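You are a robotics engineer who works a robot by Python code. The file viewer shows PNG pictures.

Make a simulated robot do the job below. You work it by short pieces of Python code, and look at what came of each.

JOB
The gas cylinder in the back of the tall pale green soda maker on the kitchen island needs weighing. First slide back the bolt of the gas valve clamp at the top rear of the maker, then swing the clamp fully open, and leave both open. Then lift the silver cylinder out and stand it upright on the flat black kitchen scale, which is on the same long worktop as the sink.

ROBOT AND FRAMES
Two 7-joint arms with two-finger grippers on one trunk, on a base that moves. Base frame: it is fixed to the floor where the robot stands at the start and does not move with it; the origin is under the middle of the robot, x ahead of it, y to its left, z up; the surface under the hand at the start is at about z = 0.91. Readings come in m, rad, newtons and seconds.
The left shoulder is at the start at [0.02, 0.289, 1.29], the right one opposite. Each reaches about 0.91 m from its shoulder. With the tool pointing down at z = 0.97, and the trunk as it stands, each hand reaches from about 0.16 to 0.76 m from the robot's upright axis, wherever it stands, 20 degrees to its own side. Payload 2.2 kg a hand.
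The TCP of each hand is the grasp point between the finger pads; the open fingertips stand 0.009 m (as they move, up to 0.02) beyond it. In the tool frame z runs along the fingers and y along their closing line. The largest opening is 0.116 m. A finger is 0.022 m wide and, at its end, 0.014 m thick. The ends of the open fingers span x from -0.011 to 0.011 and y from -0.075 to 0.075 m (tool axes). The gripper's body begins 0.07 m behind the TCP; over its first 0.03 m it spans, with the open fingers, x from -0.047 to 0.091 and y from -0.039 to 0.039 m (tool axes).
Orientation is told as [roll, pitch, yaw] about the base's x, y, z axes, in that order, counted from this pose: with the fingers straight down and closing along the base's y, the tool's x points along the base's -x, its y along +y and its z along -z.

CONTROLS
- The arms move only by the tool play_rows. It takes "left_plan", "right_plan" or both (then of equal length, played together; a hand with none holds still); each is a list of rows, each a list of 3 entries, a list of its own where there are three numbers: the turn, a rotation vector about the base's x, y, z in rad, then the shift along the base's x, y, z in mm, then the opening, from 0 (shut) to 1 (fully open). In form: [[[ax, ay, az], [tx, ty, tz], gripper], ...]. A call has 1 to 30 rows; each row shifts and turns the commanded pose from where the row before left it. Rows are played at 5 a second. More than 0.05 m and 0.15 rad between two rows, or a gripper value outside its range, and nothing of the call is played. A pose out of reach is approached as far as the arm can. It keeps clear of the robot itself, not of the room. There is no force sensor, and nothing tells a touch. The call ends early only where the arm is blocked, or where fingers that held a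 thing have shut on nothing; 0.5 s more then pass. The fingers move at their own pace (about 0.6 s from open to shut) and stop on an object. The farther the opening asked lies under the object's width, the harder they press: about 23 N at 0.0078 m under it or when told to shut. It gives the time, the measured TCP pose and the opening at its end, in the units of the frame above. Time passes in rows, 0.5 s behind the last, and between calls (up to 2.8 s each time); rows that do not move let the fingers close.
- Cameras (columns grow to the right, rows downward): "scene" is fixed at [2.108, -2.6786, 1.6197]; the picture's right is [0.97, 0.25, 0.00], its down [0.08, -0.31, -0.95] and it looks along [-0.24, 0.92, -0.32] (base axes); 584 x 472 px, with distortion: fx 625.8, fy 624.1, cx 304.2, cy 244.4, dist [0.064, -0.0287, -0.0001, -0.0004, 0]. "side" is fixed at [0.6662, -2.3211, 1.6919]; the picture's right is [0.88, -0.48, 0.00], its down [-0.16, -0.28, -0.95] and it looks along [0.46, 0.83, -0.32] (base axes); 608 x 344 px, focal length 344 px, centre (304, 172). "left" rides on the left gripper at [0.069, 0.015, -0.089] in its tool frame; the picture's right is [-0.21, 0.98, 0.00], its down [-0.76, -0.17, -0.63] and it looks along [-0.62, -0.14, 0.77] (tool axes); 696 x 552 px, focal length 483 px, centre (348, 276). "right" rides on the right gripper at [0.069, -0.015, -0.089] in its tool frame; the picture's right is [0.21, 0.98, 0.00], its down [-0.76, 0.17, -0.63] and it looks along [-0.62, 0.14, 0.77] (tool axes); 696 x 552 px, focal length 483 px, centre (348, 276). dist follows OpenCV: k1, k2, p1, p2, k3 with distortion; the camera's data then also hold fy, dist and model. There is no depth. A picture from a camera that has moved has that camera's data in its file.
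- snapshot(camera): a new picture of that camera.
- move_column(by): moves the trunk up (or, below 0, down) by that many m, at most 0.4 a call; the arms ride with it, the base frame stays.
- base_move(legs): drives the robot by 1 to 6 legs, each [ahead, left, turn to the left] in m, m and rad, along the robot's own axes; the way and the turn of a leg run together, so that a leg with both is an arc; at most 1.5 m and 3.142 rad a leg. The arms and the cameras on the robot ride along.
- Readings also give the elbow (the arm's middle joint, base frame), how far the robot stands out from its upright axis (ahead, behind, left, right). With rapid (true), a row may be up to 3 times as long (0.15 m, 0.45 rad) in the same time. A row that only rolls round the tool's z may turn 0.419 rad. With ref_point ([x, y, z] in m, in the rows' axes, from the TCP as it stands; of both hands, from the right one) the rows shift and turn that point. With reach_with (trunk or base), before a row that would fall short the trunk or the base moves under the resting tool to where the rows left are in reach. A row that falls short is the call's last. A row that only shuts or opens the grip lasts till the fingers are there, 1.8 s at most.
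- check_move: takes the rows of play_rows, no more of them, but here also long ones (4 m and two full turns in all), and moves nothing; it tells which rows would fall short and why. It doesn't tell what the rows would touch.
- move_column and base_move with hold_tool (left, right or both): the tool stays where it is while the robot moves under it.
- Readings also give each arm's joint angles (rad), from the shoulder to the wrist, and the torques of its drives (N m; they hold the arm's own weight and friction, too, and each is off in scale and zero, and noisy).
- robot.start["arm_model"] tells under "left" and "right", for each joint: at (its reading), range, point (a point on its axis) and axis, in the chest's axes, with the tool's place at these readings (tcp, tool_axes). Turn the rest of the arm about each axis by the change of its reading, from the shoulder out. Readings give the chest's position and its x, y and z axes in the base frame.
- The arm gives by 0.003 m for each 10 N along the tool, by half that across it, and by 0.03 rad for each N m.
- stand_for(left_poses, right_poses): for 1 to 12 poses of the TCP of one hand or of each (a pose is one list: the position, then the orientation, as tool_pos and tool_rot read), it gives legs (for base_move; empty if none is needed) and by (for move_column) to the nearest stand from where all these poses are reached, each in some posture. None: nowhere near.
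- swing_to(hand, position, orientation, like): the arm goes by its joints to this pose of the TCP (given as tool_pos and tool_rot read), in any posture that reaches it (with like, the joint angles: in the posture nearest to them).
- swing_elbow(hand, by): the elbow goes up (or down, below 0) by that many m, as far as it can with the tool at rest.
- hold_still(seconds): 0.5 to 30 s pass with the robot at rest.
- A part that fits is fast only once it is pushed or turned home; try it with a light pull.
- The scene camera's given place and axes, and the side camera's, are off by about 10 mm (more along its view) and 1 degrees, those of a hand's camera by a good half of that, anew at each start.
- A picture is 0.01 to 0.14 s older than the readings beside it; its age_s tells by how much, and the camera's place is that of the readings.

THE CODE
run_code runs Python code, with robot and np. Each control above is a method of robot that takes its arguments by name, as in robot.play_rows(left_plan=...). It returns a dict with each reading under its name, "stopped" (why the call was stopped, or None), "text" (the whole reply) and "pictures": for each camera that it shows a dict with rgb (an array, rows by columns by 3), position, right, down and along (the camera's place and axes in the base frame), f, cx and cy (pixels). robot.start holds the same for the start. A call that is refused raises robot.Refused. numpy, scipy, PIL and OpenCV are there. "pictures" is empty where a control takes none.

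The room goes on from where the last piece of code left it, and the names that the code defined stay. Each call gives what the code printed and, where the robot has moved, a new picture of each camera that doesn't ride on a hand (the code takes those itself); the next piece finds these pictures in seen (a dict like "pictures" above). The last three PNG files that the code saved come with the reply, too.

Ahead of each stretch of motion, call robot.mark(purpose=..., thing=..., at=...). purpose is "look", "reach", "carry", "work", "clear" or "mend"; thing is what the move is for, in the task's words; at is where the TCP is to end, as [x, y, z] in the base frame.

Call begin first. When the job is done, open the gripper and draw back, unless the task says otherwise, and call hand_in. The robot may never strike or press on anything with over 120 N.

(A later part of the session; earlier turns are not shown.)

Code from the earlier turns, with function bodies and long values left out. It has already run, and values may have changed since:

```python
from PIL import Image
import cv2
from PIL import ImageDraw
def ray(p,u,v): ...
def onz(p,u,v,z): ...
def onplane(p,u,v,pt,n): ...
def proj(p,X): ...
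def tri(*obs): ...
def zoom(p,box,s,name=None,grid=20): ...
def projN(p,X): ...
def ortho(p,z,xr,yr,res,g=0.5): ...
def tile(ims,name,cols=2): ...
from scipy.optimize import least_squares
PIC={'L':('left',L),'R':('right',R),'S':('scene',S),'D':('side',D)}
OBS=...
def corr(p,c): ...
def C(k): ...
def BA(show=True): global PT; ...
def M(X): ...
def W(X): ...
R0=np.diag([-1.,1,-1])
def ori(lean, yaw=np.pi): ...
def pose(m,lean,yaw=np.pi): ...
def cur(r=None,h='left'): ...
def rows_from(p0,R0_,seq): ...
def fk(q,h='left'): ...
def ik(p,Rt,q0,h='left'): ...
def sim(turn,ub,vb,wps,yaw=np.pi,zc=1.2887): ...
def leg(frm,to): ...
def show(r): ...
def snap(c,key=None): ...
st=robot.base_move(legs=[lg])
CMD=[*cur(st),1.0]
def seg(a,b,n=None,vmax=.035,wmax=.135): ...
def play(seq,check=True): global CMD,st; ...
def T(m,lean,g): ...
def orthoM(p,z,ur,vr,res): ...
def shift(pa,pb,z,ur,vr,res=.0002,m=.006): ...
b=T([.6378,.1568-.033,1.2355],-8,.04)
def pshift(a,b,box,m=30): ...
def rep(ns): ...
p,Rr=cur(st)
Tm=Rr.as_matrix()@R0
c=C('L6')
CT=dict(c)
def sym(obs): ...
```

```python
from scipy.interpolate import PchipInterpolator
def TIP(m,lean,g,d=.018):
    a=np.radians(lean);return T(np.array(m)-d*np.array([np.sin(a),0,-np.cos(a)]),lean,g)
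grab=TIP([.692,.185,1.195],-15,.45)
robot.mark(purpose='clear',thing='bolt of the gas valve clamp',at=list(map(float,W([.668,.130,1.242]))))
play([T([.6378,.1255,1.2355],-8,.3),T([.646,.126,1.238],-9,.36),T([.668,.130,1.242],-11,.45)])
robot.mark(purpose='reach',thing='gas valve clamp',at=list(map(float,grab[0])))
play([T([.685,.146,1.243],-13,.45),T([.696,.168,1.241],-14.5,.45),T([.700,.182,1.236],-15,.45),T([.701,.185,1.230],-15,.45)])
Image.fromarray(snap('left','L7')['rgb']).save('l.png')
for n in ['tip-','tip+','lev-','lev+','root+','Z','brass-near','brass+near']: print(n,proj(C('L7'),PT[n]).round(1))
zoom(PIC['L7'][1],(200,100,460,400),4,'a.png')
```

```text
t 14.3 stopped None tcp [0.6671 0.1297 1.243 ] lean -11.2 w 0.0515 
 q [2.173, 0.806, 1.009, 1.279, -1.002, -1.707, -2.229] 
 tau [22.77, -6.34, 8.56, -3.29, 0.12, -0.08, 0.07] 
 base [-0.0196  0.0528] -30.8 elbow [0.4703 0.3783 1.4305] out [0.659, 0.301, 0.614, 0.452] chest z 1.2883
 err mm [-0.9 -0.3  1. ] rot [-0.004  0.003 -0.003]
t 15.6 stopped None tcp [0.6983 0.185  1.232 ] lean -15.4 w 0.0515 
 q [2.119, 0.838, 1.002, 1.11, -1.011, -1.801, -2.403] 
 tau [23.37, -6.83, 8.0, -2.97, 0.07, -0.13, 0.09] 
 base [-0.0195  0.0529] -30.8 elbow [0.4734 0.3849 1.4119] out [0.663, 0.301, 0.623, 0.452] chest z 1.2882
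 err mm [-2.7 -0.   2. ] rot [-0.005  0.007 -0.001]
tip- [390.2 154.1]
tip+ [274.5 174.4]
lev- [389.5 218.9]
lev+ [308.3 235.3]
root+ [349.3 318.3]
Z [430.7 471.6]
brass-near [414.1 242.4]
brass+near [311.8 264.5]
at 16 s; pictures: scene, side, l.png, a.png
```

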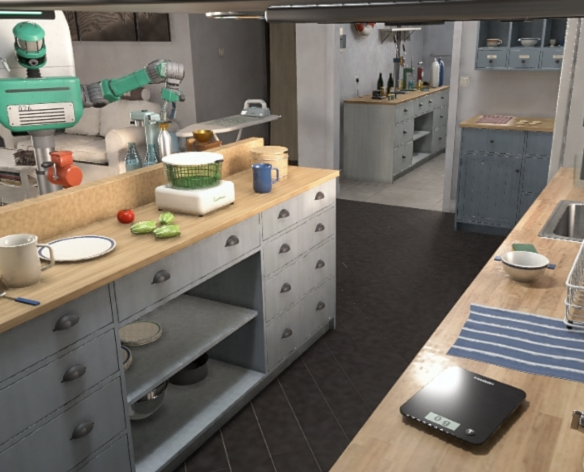

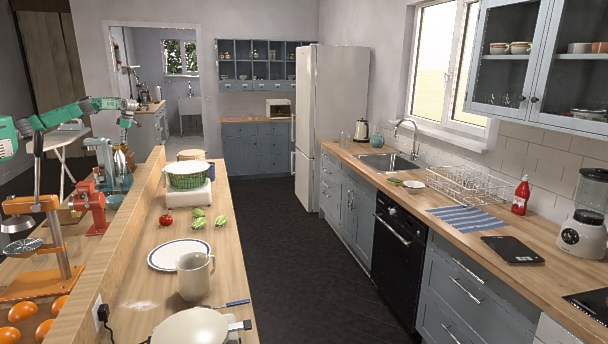

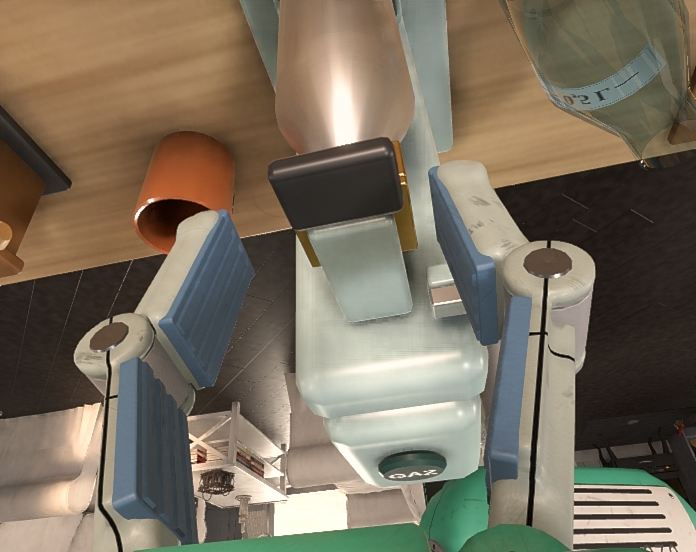

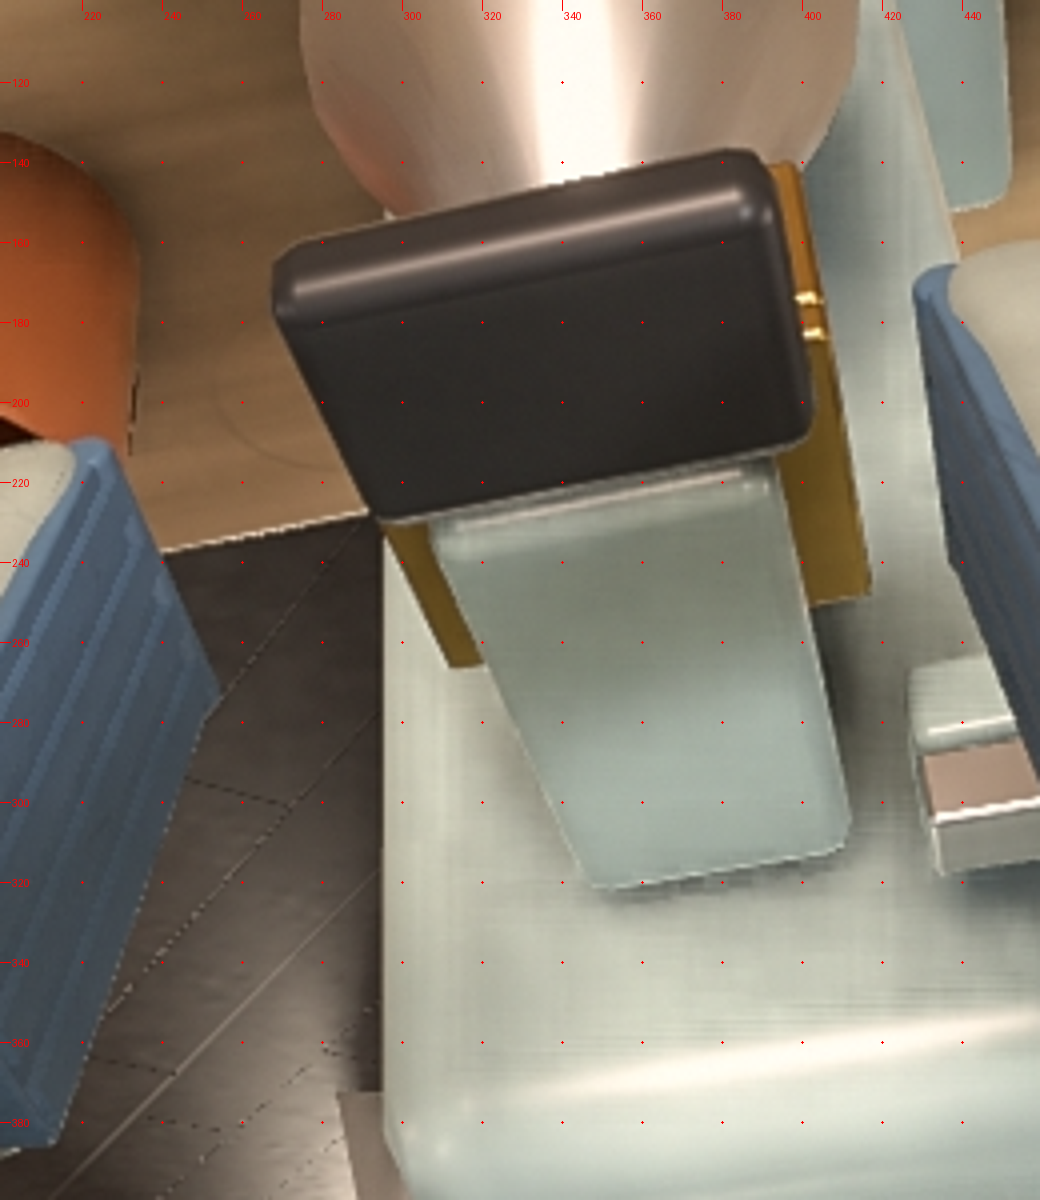

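```python
pp=snap('left');print('settle',M(pp['position']-PIC['L7'][1]['position']))
a=TIP([.6935,.185,1.194],-15,.45)
play(seg(CMD,a,2)+[(a[0],a[1],.25)])
Image.fromarray(snap('left','L8')['rgb']).save('l.png')
zoom(PIC['L8'][1],(200,100,460,400),4,'a.png')
```

```text
settle [0. 0. 0.]
t 17.1 stopped None tcp [0.6956 0.1836 1.2132] lean -15.0 w 0.0353 
 q [2.108, 0.857, 0.988, 1.157, -1.019, -1.756, -2.389] 
 tau [22.27, -4.55, 7.08, -4.29, -0.57, -0.94, -0.12] 
 base [-0.0195  0.0527] -30.8 elbow [0.4749 0.3895 1.4078] out [0.662, 0.301, 0.626, 0.453] chest z 1.2896
 err mm [-2.6 -1.4  1.8] rot [-0.002 -0.001 -0.   ]
at 17 s; pictures: scene, side, l.png, a.png
```

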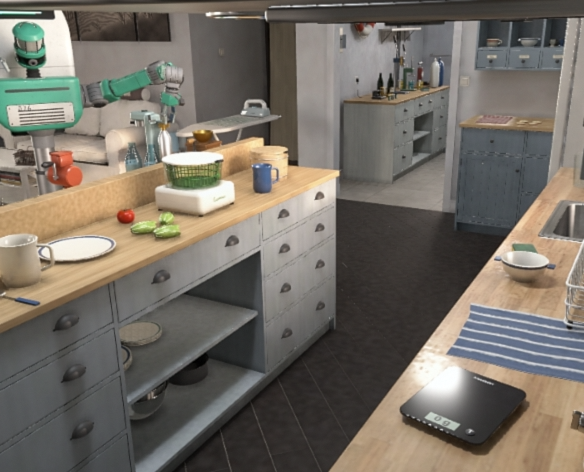

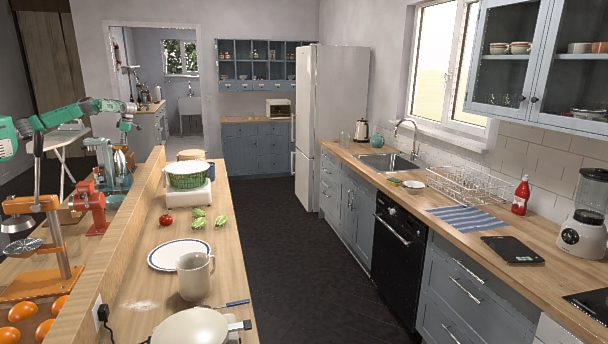

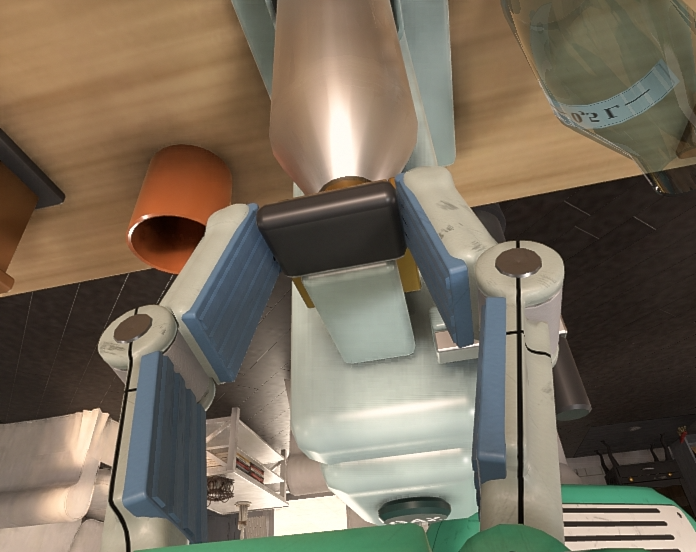

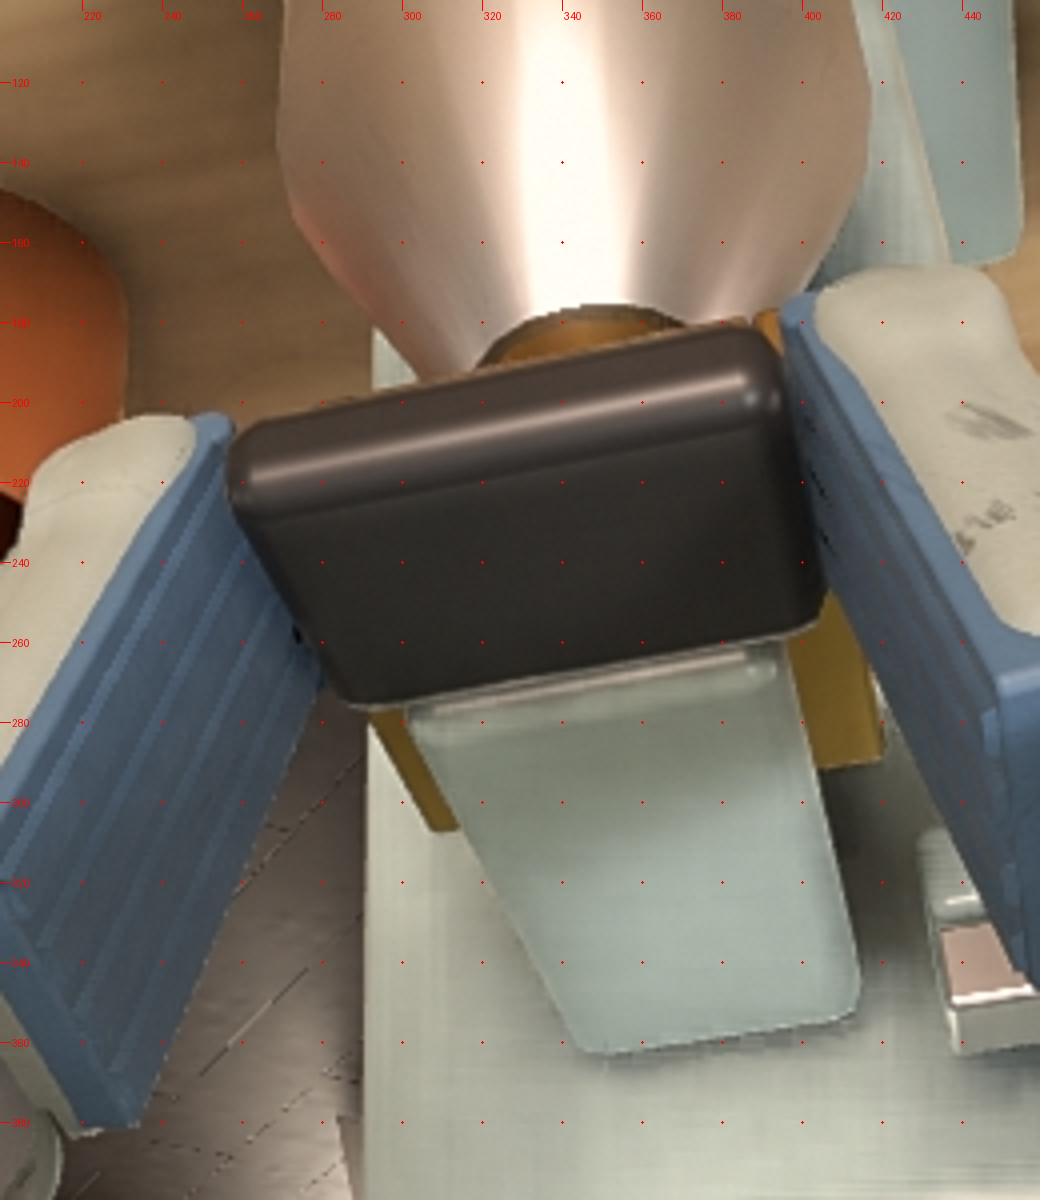

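```python
H=np.array([.622,.185,1.194]);rad=.0715
def arc(al,g=.25,r=None):
    a=np.radians(al);return TIP(H+(r or rad)*np.array([np.cos(a),0,np.sin(a)]),-15+min(al,90)*.68,g)
robot.mark(purpose='work',thing='gas valve clamp',at=list(map(float,arc(90)[0])))
play([arc(a) for a in [3,9,17,25,33,41,49,56,60]])
Image.fromarray(snap('left','L9')['rgb']).save('l.png')
def far(name='b.png'):
    s,d=snap('scene'),snap('side');tile([zoom(s,(115,80,195,160),9,grid=10),zoom(d,(70,110,150,190),9,grid=10)],name);return s,d
far()
zoom(PIC['L9'][1],(200,100,500,400),3,'a.png')
```

```text
t 19.4 stopped None tcp [0.6498 0.1833 1.2732] lean 25.7 w 0.0353 
 q [2.463, 1.119, 0.963, 1.916, -1.592, -1.503, -1.906] 
 tau [17.7, -9.82, 9.8, -4.61, -1.23, -0.73, -0.06] 
 base [-0.0195  0.0529] -30.8 elbow [0.4176 0.4952 1.4226] out [0.551, 0.301, 0.686, 0.453] chest z 1.2892
 err mm [-0.1 -1.7  1.1] rot [-0.004  0.002 -0.001]
at 19 s; pictures: scene, side, l.png, b.png, a.png
```

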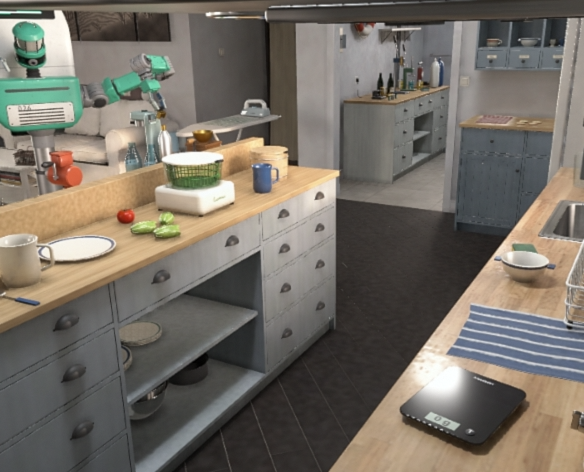

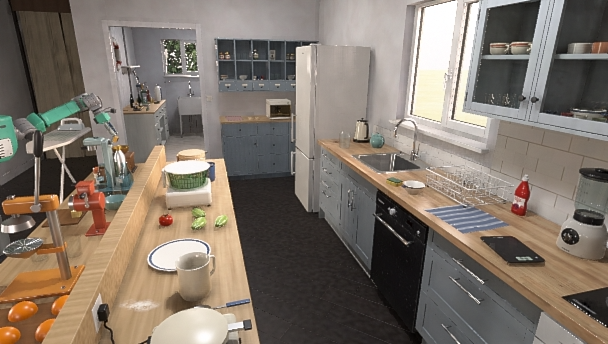

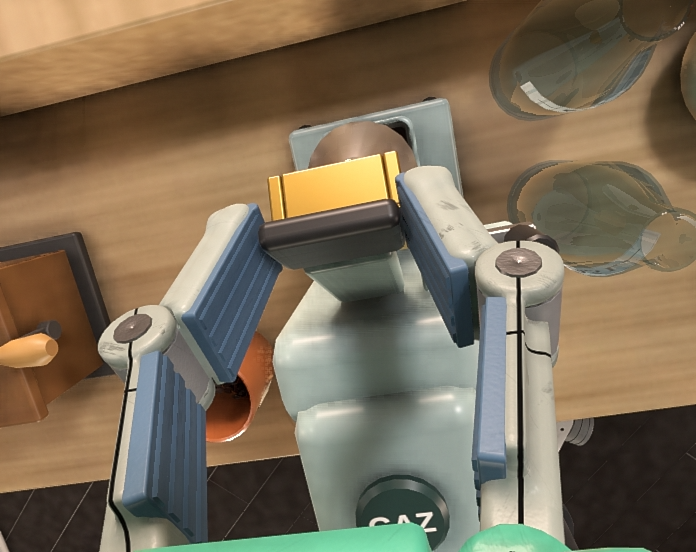

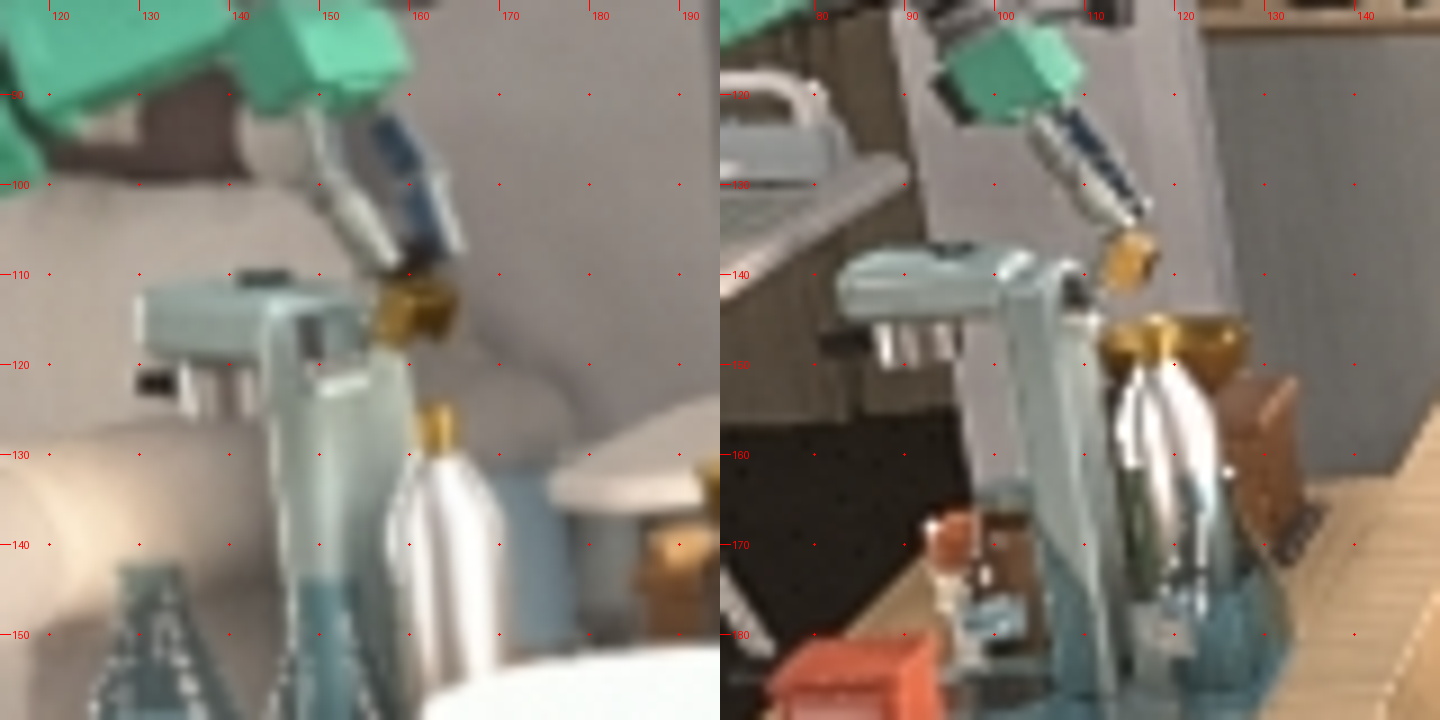

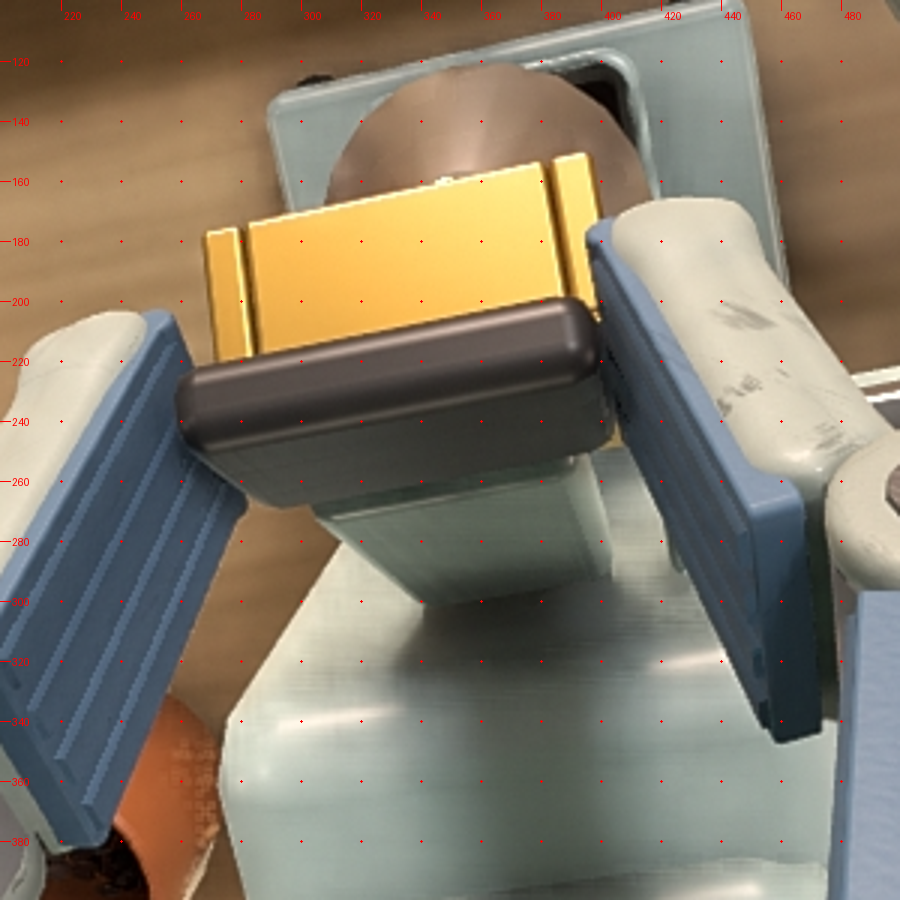

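```python
def leverang():
    p,Rr=cur(st);t=M(p+Rr.apply([0,0,-.018]))-np.array([.6195,.185,1.196])
    print('tip angle',np.degrees(np.arctan2(t[2],t[0])).round(1),'r',np.hypot(t[0],t[2]).round(4))
H=np.array([.621,.185,1.1945])
play([arc(a) for a in [64,72,79,83]]);leverang()
Image.fromarray(snap('left','L10')['rgb']).save('l.png')
far()
zoom(PIC['L10'][1],(200,100,500,400),3,'a.png')
```

```text
t 20.5 stopped None tcp [0.6183 0.1842 1.278 ] lean 41.2 w 0.0353 
 q [2.538, 1.194, 0.93, 2.197, -1.869, -1.511, -1.695] 
 tau [15.92, -9.39, 9.05, -4.9, -1.09, -1.16, -0.18] 
 base [-0.0194  0.0528] -30.8 elbow [0.4036 0.5159 1.4105] out [0.547, 0.301, 0.697, 0.453] chest z 1.29
 err mm [ 0.5 -0.8 -1. ] rot [-0.006  0.004 -0.003]
tip angle 81.2 r 0.0693
at 20 s; pictures: scene, side, l.png, b.png, a.png
```

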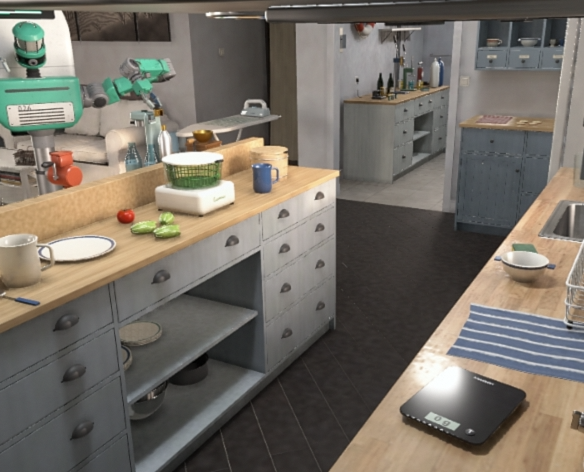

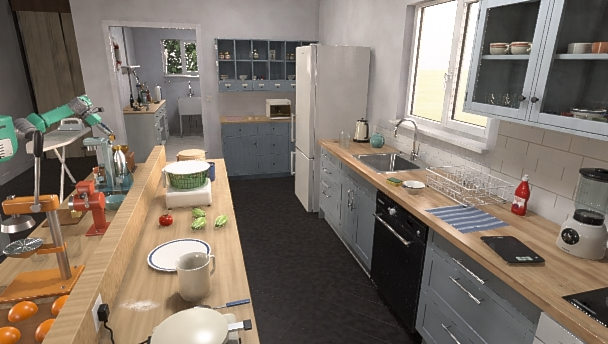

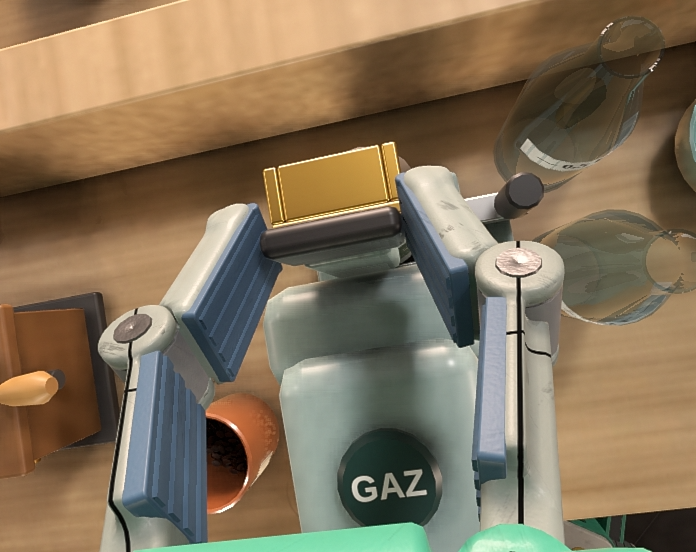

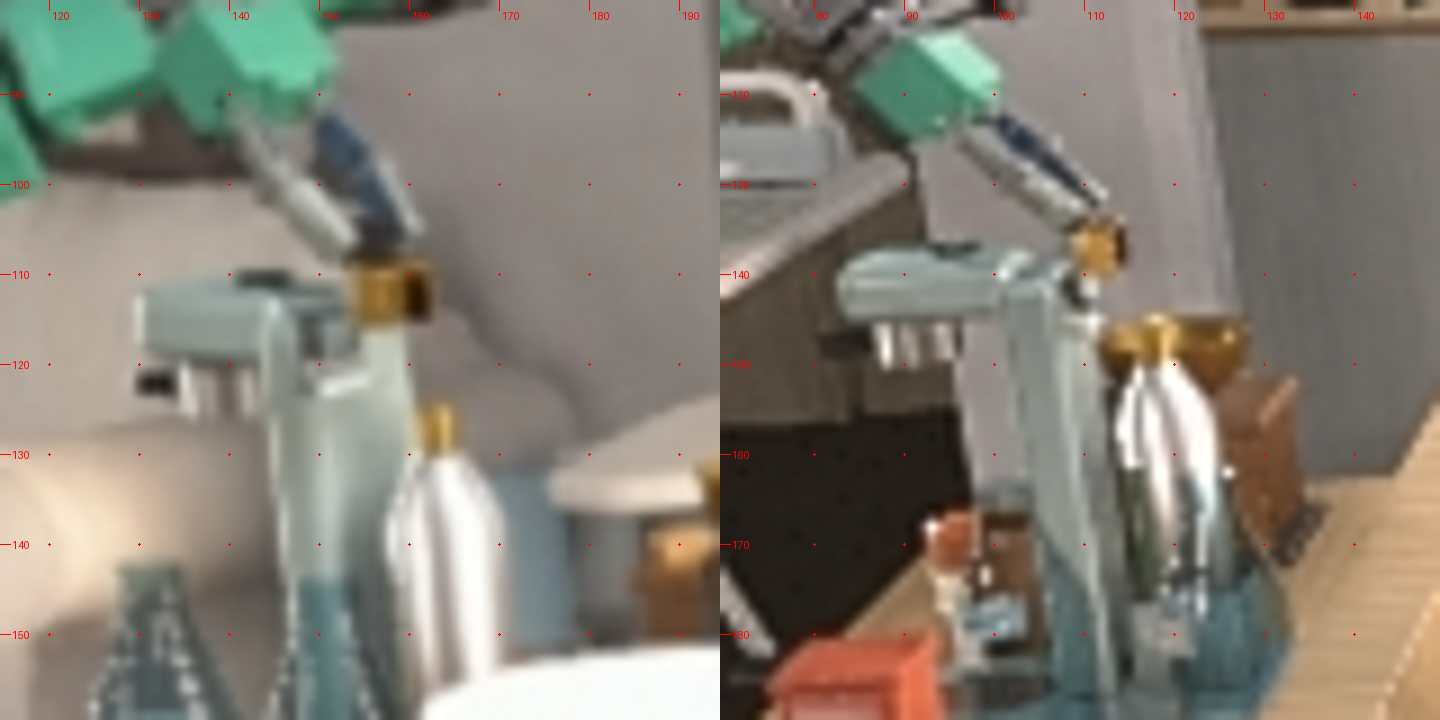

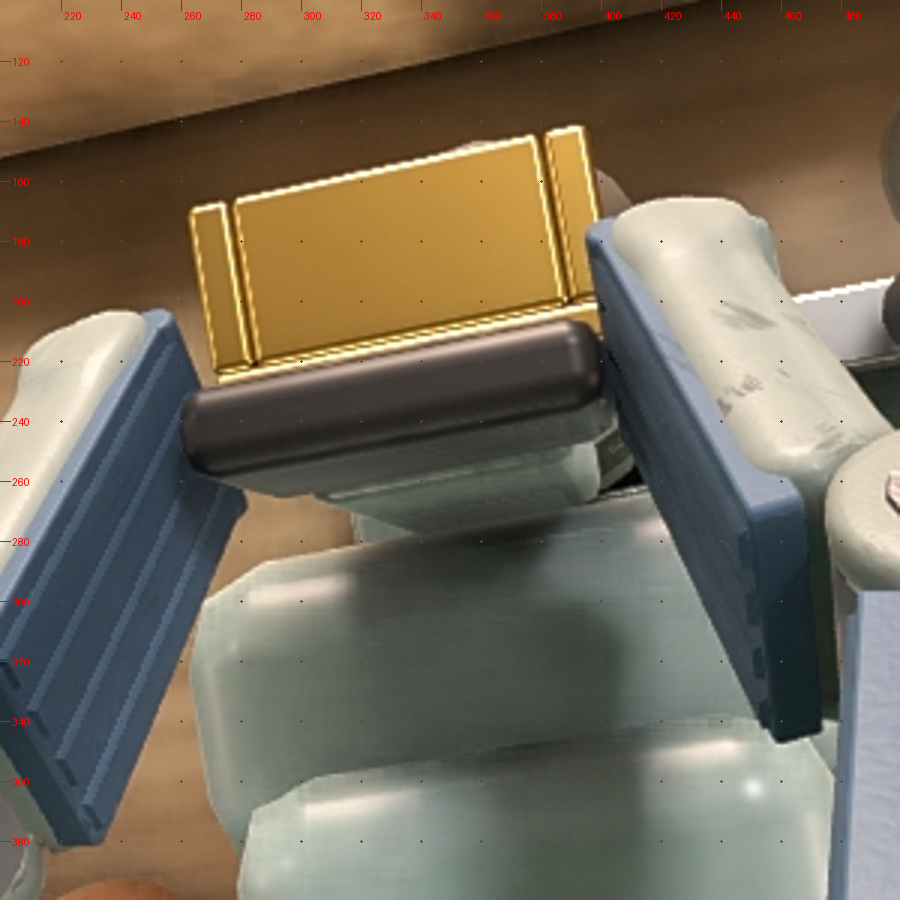

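```python
rad=.071
play([arc(a) for a in [87,91,93]]);leverang()
Image.fromarray(snap('left','L11')['rgb']).save('l.png')
far()
zoom(PIC['L11'][1],(200,100,500,400),3,'a.png')
```

```text
t 21.6 stopped None tcp [0.6104 0.1846 1.2774] lean 46.9 w 0.0353 
 q [2.553, 1.206, 0.916, 2.29, -1.977, -1.534, -1.613] 
 tau [11.65, -9.7, 7.43, 1.06, 1.6, -1.23, 0.07] 
 base [-0.0194  0.0528] -30.8 elbow [0.4022 0.5255 1.4053] out [0.549, 0.3, 0.701, 0.452] chest z 1.2902
 err mm [ 6.1 -0.4 -0.5] rot [-0.005 -0.012  0.003]
tip angle 86.6 r 0.0692
at 22 s; pictures: scene, side, l.png, b.png, a.png
```

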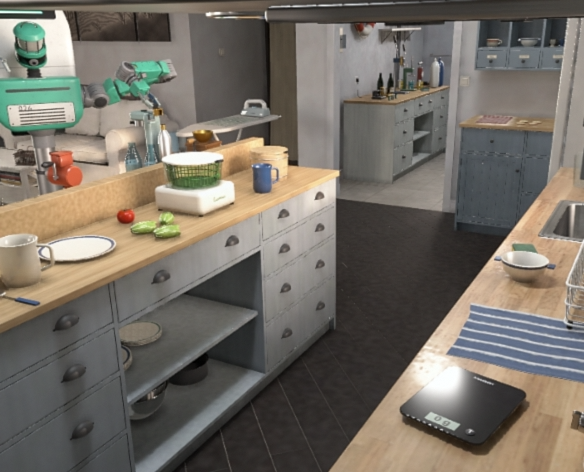

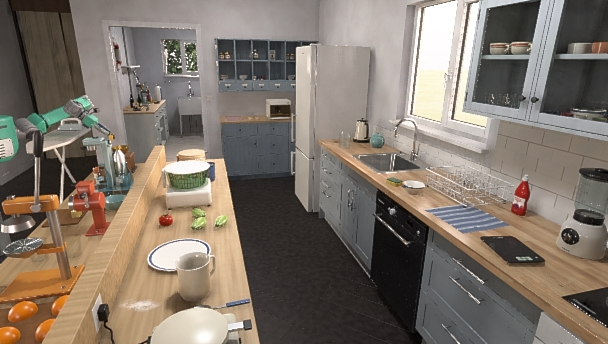

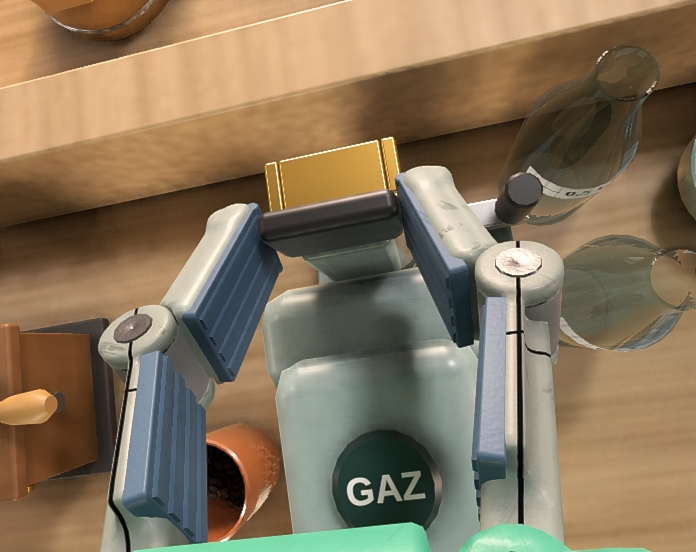

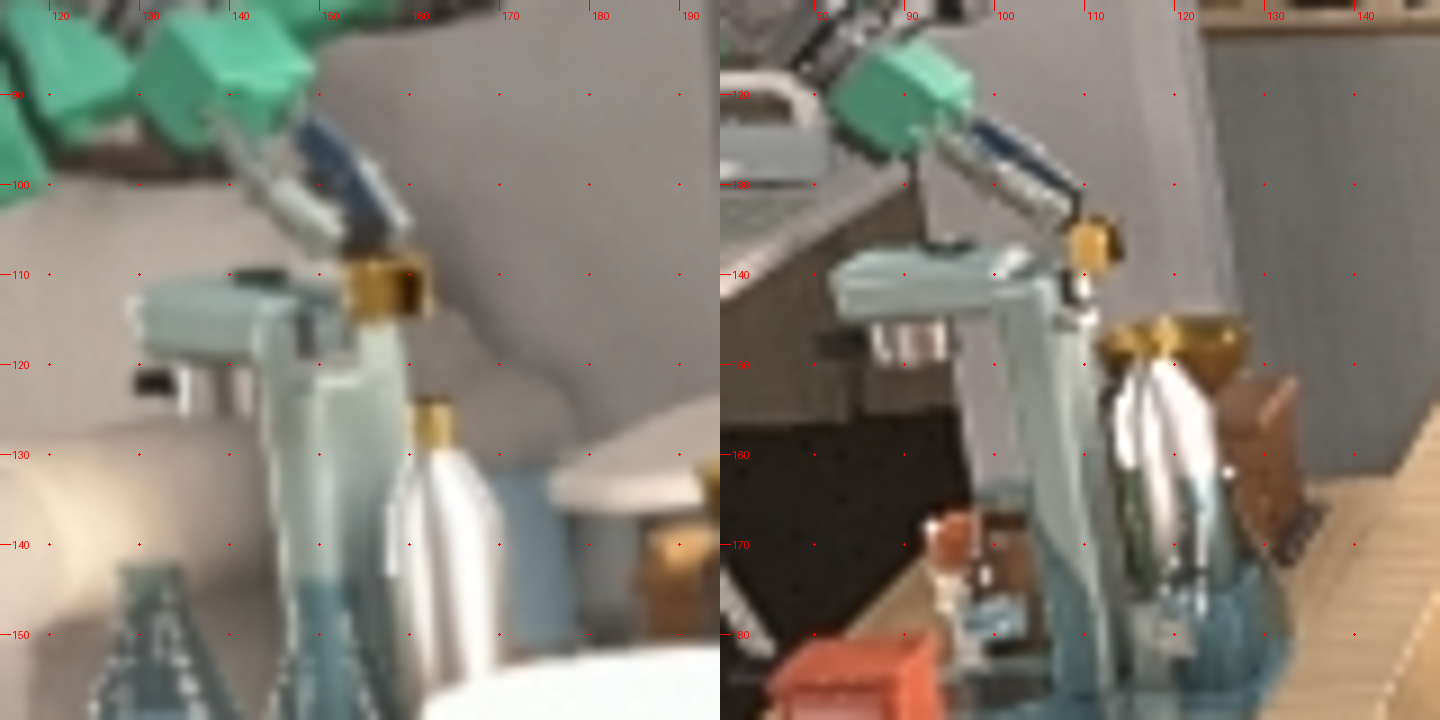

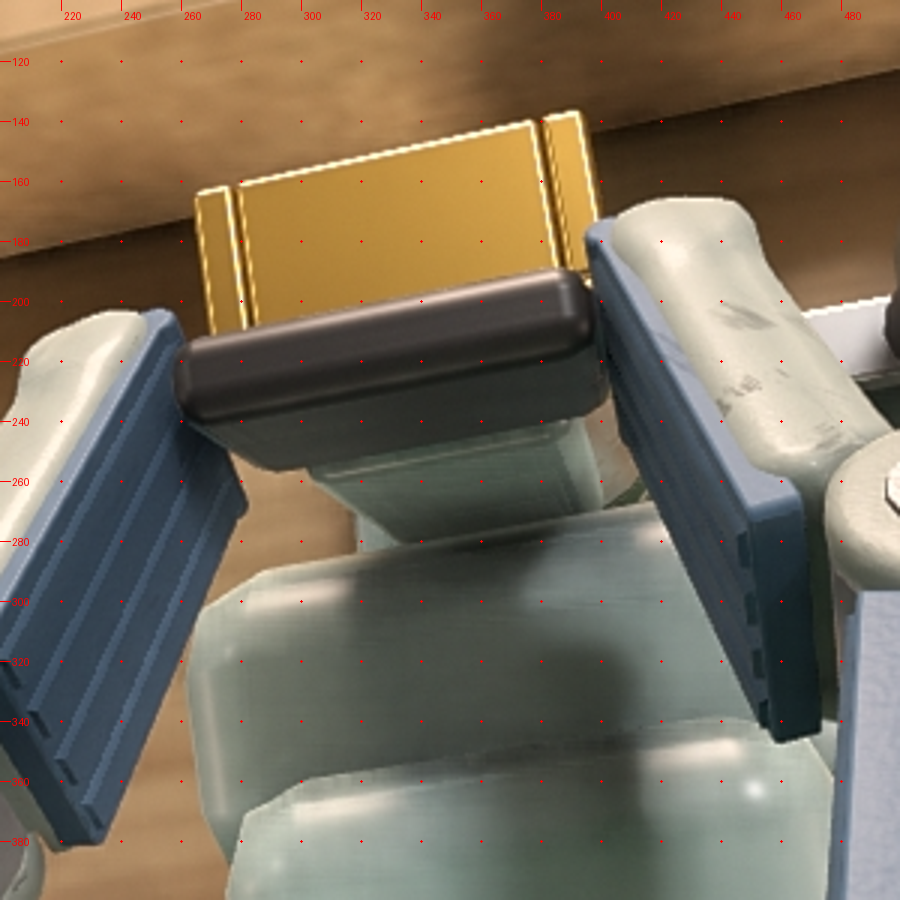

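```python
for k in ['L10','L11']:
    print(k,'GAZ',shift(C('L2'),C(k),1.246,(.542,.562),(.172,.198),m=.012))
print(shift(C('L10'),C('L11'),1.246,(.536,.568),(.168,.202),m=.012))
print('knob',M(onz(C('L10'),526,190,1.234)),M(onz(C('L11'),524,190,1.234)))
print('bottle',M(onz(C('L10'),632,46,1.12)),M(onz(C('L11'),627,72,1.12)))
for k,uv in [('L9',(396,151.5)),('L10',(394,142.5)),('L11',(393,137.5))]:
    X=M(onplane(C(k),*uv,W([0,0,{'L9':1.2365,'L10':1.254,'L11':1.256}[k]]),[0,0,1]));print(k,'cheek corner',X)
```

```text
L10 GAZ (array([ 0.002 , -0.0018]), 0.9)
L11 GAZ (array([-0.0006, -0.0012]), 0.87)
(array([-0.0024,  0.0004]), 0.85)
knob [0.6342 0.1254 1.234 ] [0.6318 0.1262 1.234 ]
bottle [0.7175 0.0312 1.12  ] [0.7173 0.0327 1.12  ]
L9 cheek corner [0.6727 0.1646 1.2365]
L10 cheek corner [0.6516 0.1633 1.254 ]
L11 cheek corner [0.6485 0.164  1.256 ]
at 22 s; pictures: none, as the robot has not moved
```

```python
CL=np.array([[.633,1.279],[.625,1.279],[.654,1.255],[.650,1.221],[.638,1.192],[.638,1.234],[.552,1.247]])
def clear2d(u,z,lean):
    a=np.radians(lean);tz=np.array([np.sin(a),-np.cos(a)]);tx=np.array([np.cos(a),np.sin(a)])
    d=CL-[u,z];x=d@tx;zz=d@tz
    return np.hypot(np.maximum(0,np.maximum(-.047-x,x-.091)),np.maximum(0,zz+.07)).min()
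def spline(wp,n):
    wp=np.array(wp,float);d=np.r_[0,np.cumsum(np.maximum(np.linalg.norm(np.diff(wp[:,:3],axis=0),axis=1)/.035,np.abs(np.diff(wp[:,3]))/7.5))]
    w=np.ones(n);w[0]=w[-1]=.5;s=np.cumsum(w)/w.sum()*d[-1]
    return PchipInterpolator(d,wp)(s)
path=spline([[.610,.185,1.278,46.2,.6],[.640,.185,1.286,31,.78],[.682,.185,1.275,8,.78],[.707,.185,1.243,-14,.78],[.709,.185,1.205,-24,.78]],11)
print([round(clear2d(w[0],w[2],w[3]),3) for w in path],clear2d(.671,1.116,-24))
robot.mark(purpose='clear',thing='gas valve clamp',at=list(map(float,W([.610,.185,1.278]))))
play([T([.6105,.185,1.278],46.2,.25),T([.6105,.185,1.278],46.2,.6)])
robot.mark(purpose='reach',thing='silver gas cylinder',at=list(map(float,W([.671,.185,1.116]))))
play([T(w[:3],w[3],w[4]) for w in path])
Image.fromarray(snap('left','L12')['rgb']).save('l.png')
far()
zoom(PIC['L12'][1],(200,0,520,540),2,'a.png')
```

```text
[np.float64(0.056), np.float64(0.068), np.float64(0.067), np.float64(0.062), np.float64(0.059), np.float64(0.059), np.float64(0.06), np.float64(0.061), np.float64(0.063), np.float64(0.059), np.float64(0.052)] 0.014891802133453654
t 22.7 stopped None tcp [0.6091 0.188  1.2788] lean 46.2 w 0.0677 
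 q [2.552, 1.206, 0.913, 2.274, -1.963, -1.529, -1.63] 
 tau [12.94, -10.73, 7.83, -3.05, -0.94, 0.07, -0.04] 
 base [-0.0197  0.053 ] -30.8 elbow [0.4007 0.5221 1.4079] out [0.547, 0.301, 0.7, 0.452] chest z 1.2899
 err mm [-1.4  3.   0.8] rot [-0.002  0.    -0.   ]
t 25.4 stopped None tcp [0.7077 0.1855 1.2058] lean -24.4 w 0.0895 
 q [2.007, 0.744, 0.96, 0.888, -0.899, -1.894, -2.525] 
 tau [24.52, -5.01, 6.46, -3.59, 0.14, -0.21, 0.08] 
 base [-0.0195  0.0529] -30.8 elbow [0.4891 0.3469 1.3992] out [0.682, 0.3, 0.605, 0.452] chest z 1.2898
 err mm [-1.3  0.5  0.8] rot [ 0.002  0.007 -0.002]
at 25 s; pictures: scene, side, l.png, b.png, a.png
```

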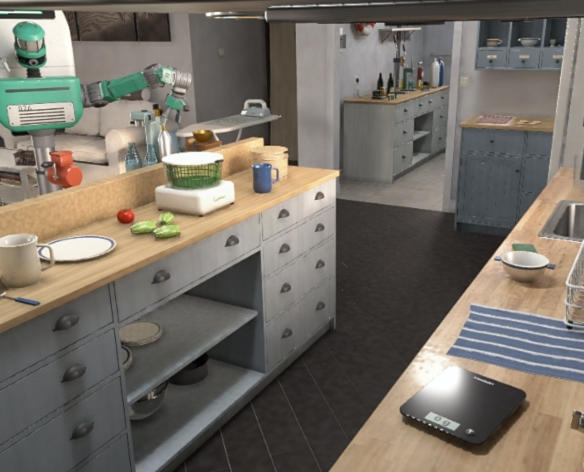

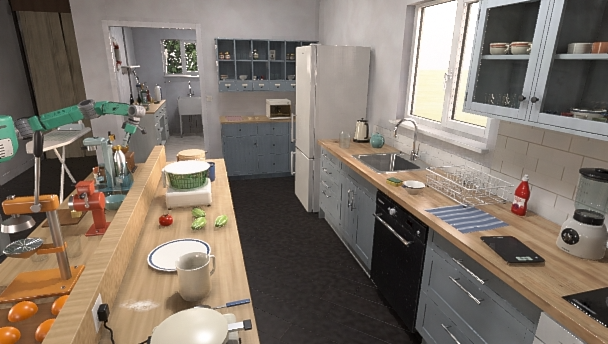

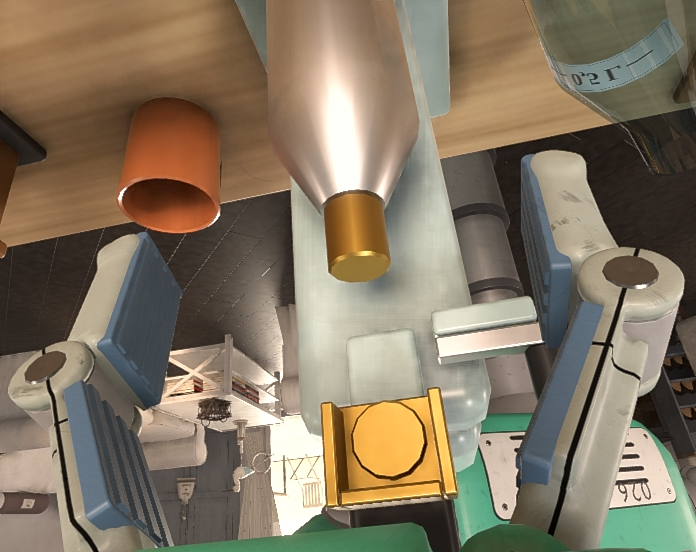

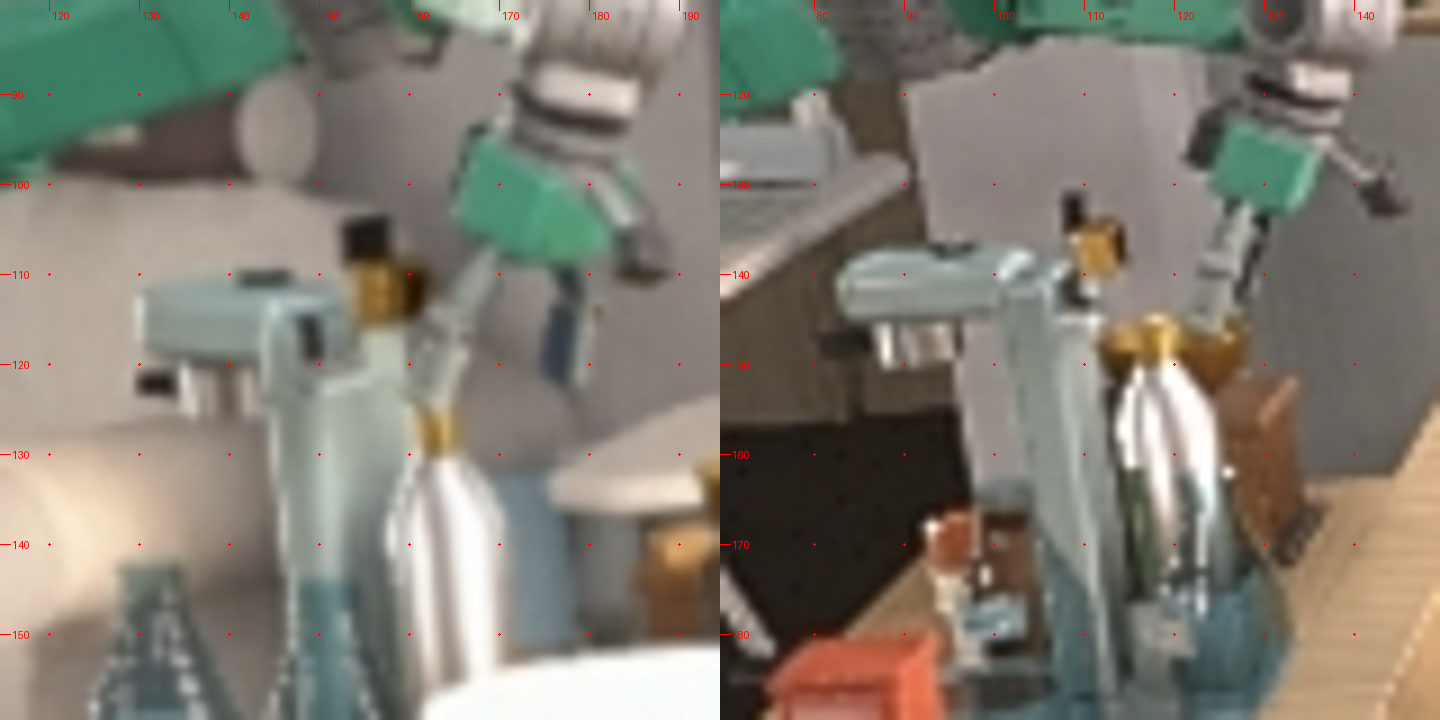

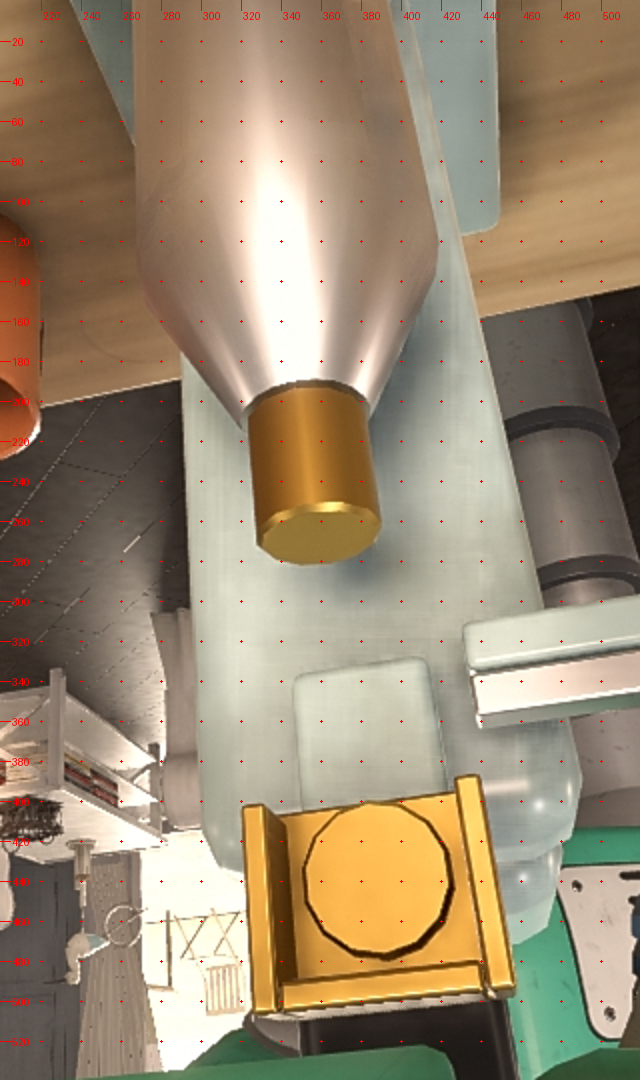

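```python
c=C('L12')
def symM(c,uvp,uvm,w):
    s=least_squares(lambda X:np.r_[proj(c,W(X+[0,w/2,0]))-uvp,proj(c,W(X-[0,w/2,0]))-uvm],[.65,.185,1.22]);return s.x.round(4),s.fun.round(1)
print('cheek low',symM(c,(321,402),(438.5,387),.040),'cheek high',symM(c,(325.5,505),(456.5,496),.040))
print('L10 cheek high',symM(C('L10'),(263,169),(394.5,141.5),.040),'L11',symM(C('L11'),(264.5,163.5),(393.5,136.5),.040))
for nm,uv in [('valve top',(358.5,266)),('valve base',(353,205))]:
    print(nm,M(onplane(c,*uv,W([.665,0,0]),W([1,0,0]))),M(onplane(c,*uv,W([.668,0,0]),W([1,0,0]))))
for nm,a,b in [('valve',(327.5,270),(390,261)),('shoulder',(268,135),(418,118)),('body',(266,20),(398,10))]:
    A,B=[M(onplane(c,*uv,W([.667,0,0]),W([1,0,0]))) for uv in (a,b)];print(nm,A,B,A[1]-B[1],(A[1]+B[1])/2)
c9=C('L9')
pts=np.array([M(onz(c9,*uv,1.118)) for uv in [(309,165),(316,146),(335,128),(362,121),(390,129),(408,146),(415,164)]])
s=least_squares(lambda x:np.hypot(*(pts[:,:2]-x[:2]).T)-x[2],[.665,.185,.03]);print('circle',s.x.round(4),s.fun.round(4))
t=tri((c9,410,117),(C('R'),471,212));print('cup outer corner',M(t[0]),t[1])
t=tri((c9,404,122),(C('R'),476,210));print('cup inner corner',M(t[0]),t[1])
print('valve top',M(tri((c,358.5,266),(C('S'),163,124.3),(C('D'),118.5,144.7))[0]))
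def drawcyl(c,u,v,prof,name=None):
    im=Image.fromarray(c['rgb']);d=ImageDraw.Draw(im)
    for z,r in prof:
        d.line([tuple(proj(c,W([u+r*np.cos(a),v+r*np.sin(a),z]))) for a in np.linspace(0,2*np.pi,40)],fill='red')
    return im
prof=[(1.181,.0105),(1.155,.012),(1.118,.03),(1.08,.03),(1.0,.03)]
tile([drawcyl(C(k),.666,.185,prof) for k in ['L12','L8','L9','R']],'a.png')
```

```text
cheek low (array([0.6457, 0.1847, 1.2233]), array([ 0. ,  0.3, -0. , -0.3])) cheek high (array([0.6468, 0.1848, 1.2557]), array([ 0.2,  2. , -0.2, -1.9]))
L10 cheek high (array([0.6524, 0.1831, 1.2527]), array([ 0.1,  0.3, -0.1, -0.3])) L11 (array([0.65  , 0.1838, 1.2534]), array([ 0. ,  0.2, -0. , -0.2]))
valve top [0.665  0.1842 1.1841] [0.668  0.1838 1.1857]
valve base [0.665  0.1839 1.159 ] [0.668  0.1835 1.1612]
valve [0.667  0.1945 1.1846] [0.667  0.1733 1.1854] 0.021199999999999997 0.1839
shoulder [0.667  0.2152 1.1184] [0.667  0.1553 1.1266] 0.05990000000000001 0.18525
body [0.667  0.2157 1.0455] [0.667  0.1546 1.0621] 0.061100000000000015 0.18514999999999998
circle [0.6643 0.1855 0.0296] [-0.0001  0.0001  0.0001 -0.0001 -0.0001  0.0001 -0.    ]
cup outer corner [0.6974 0.1511 0.9942] [0.0019, 0.0019]
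cup inner corner [0.6942 0.1566 0.9909] [0.0028, 0.0028]
valve top [0.666  0.1827 1.1856]
at 25 s; pictures: a.png
```

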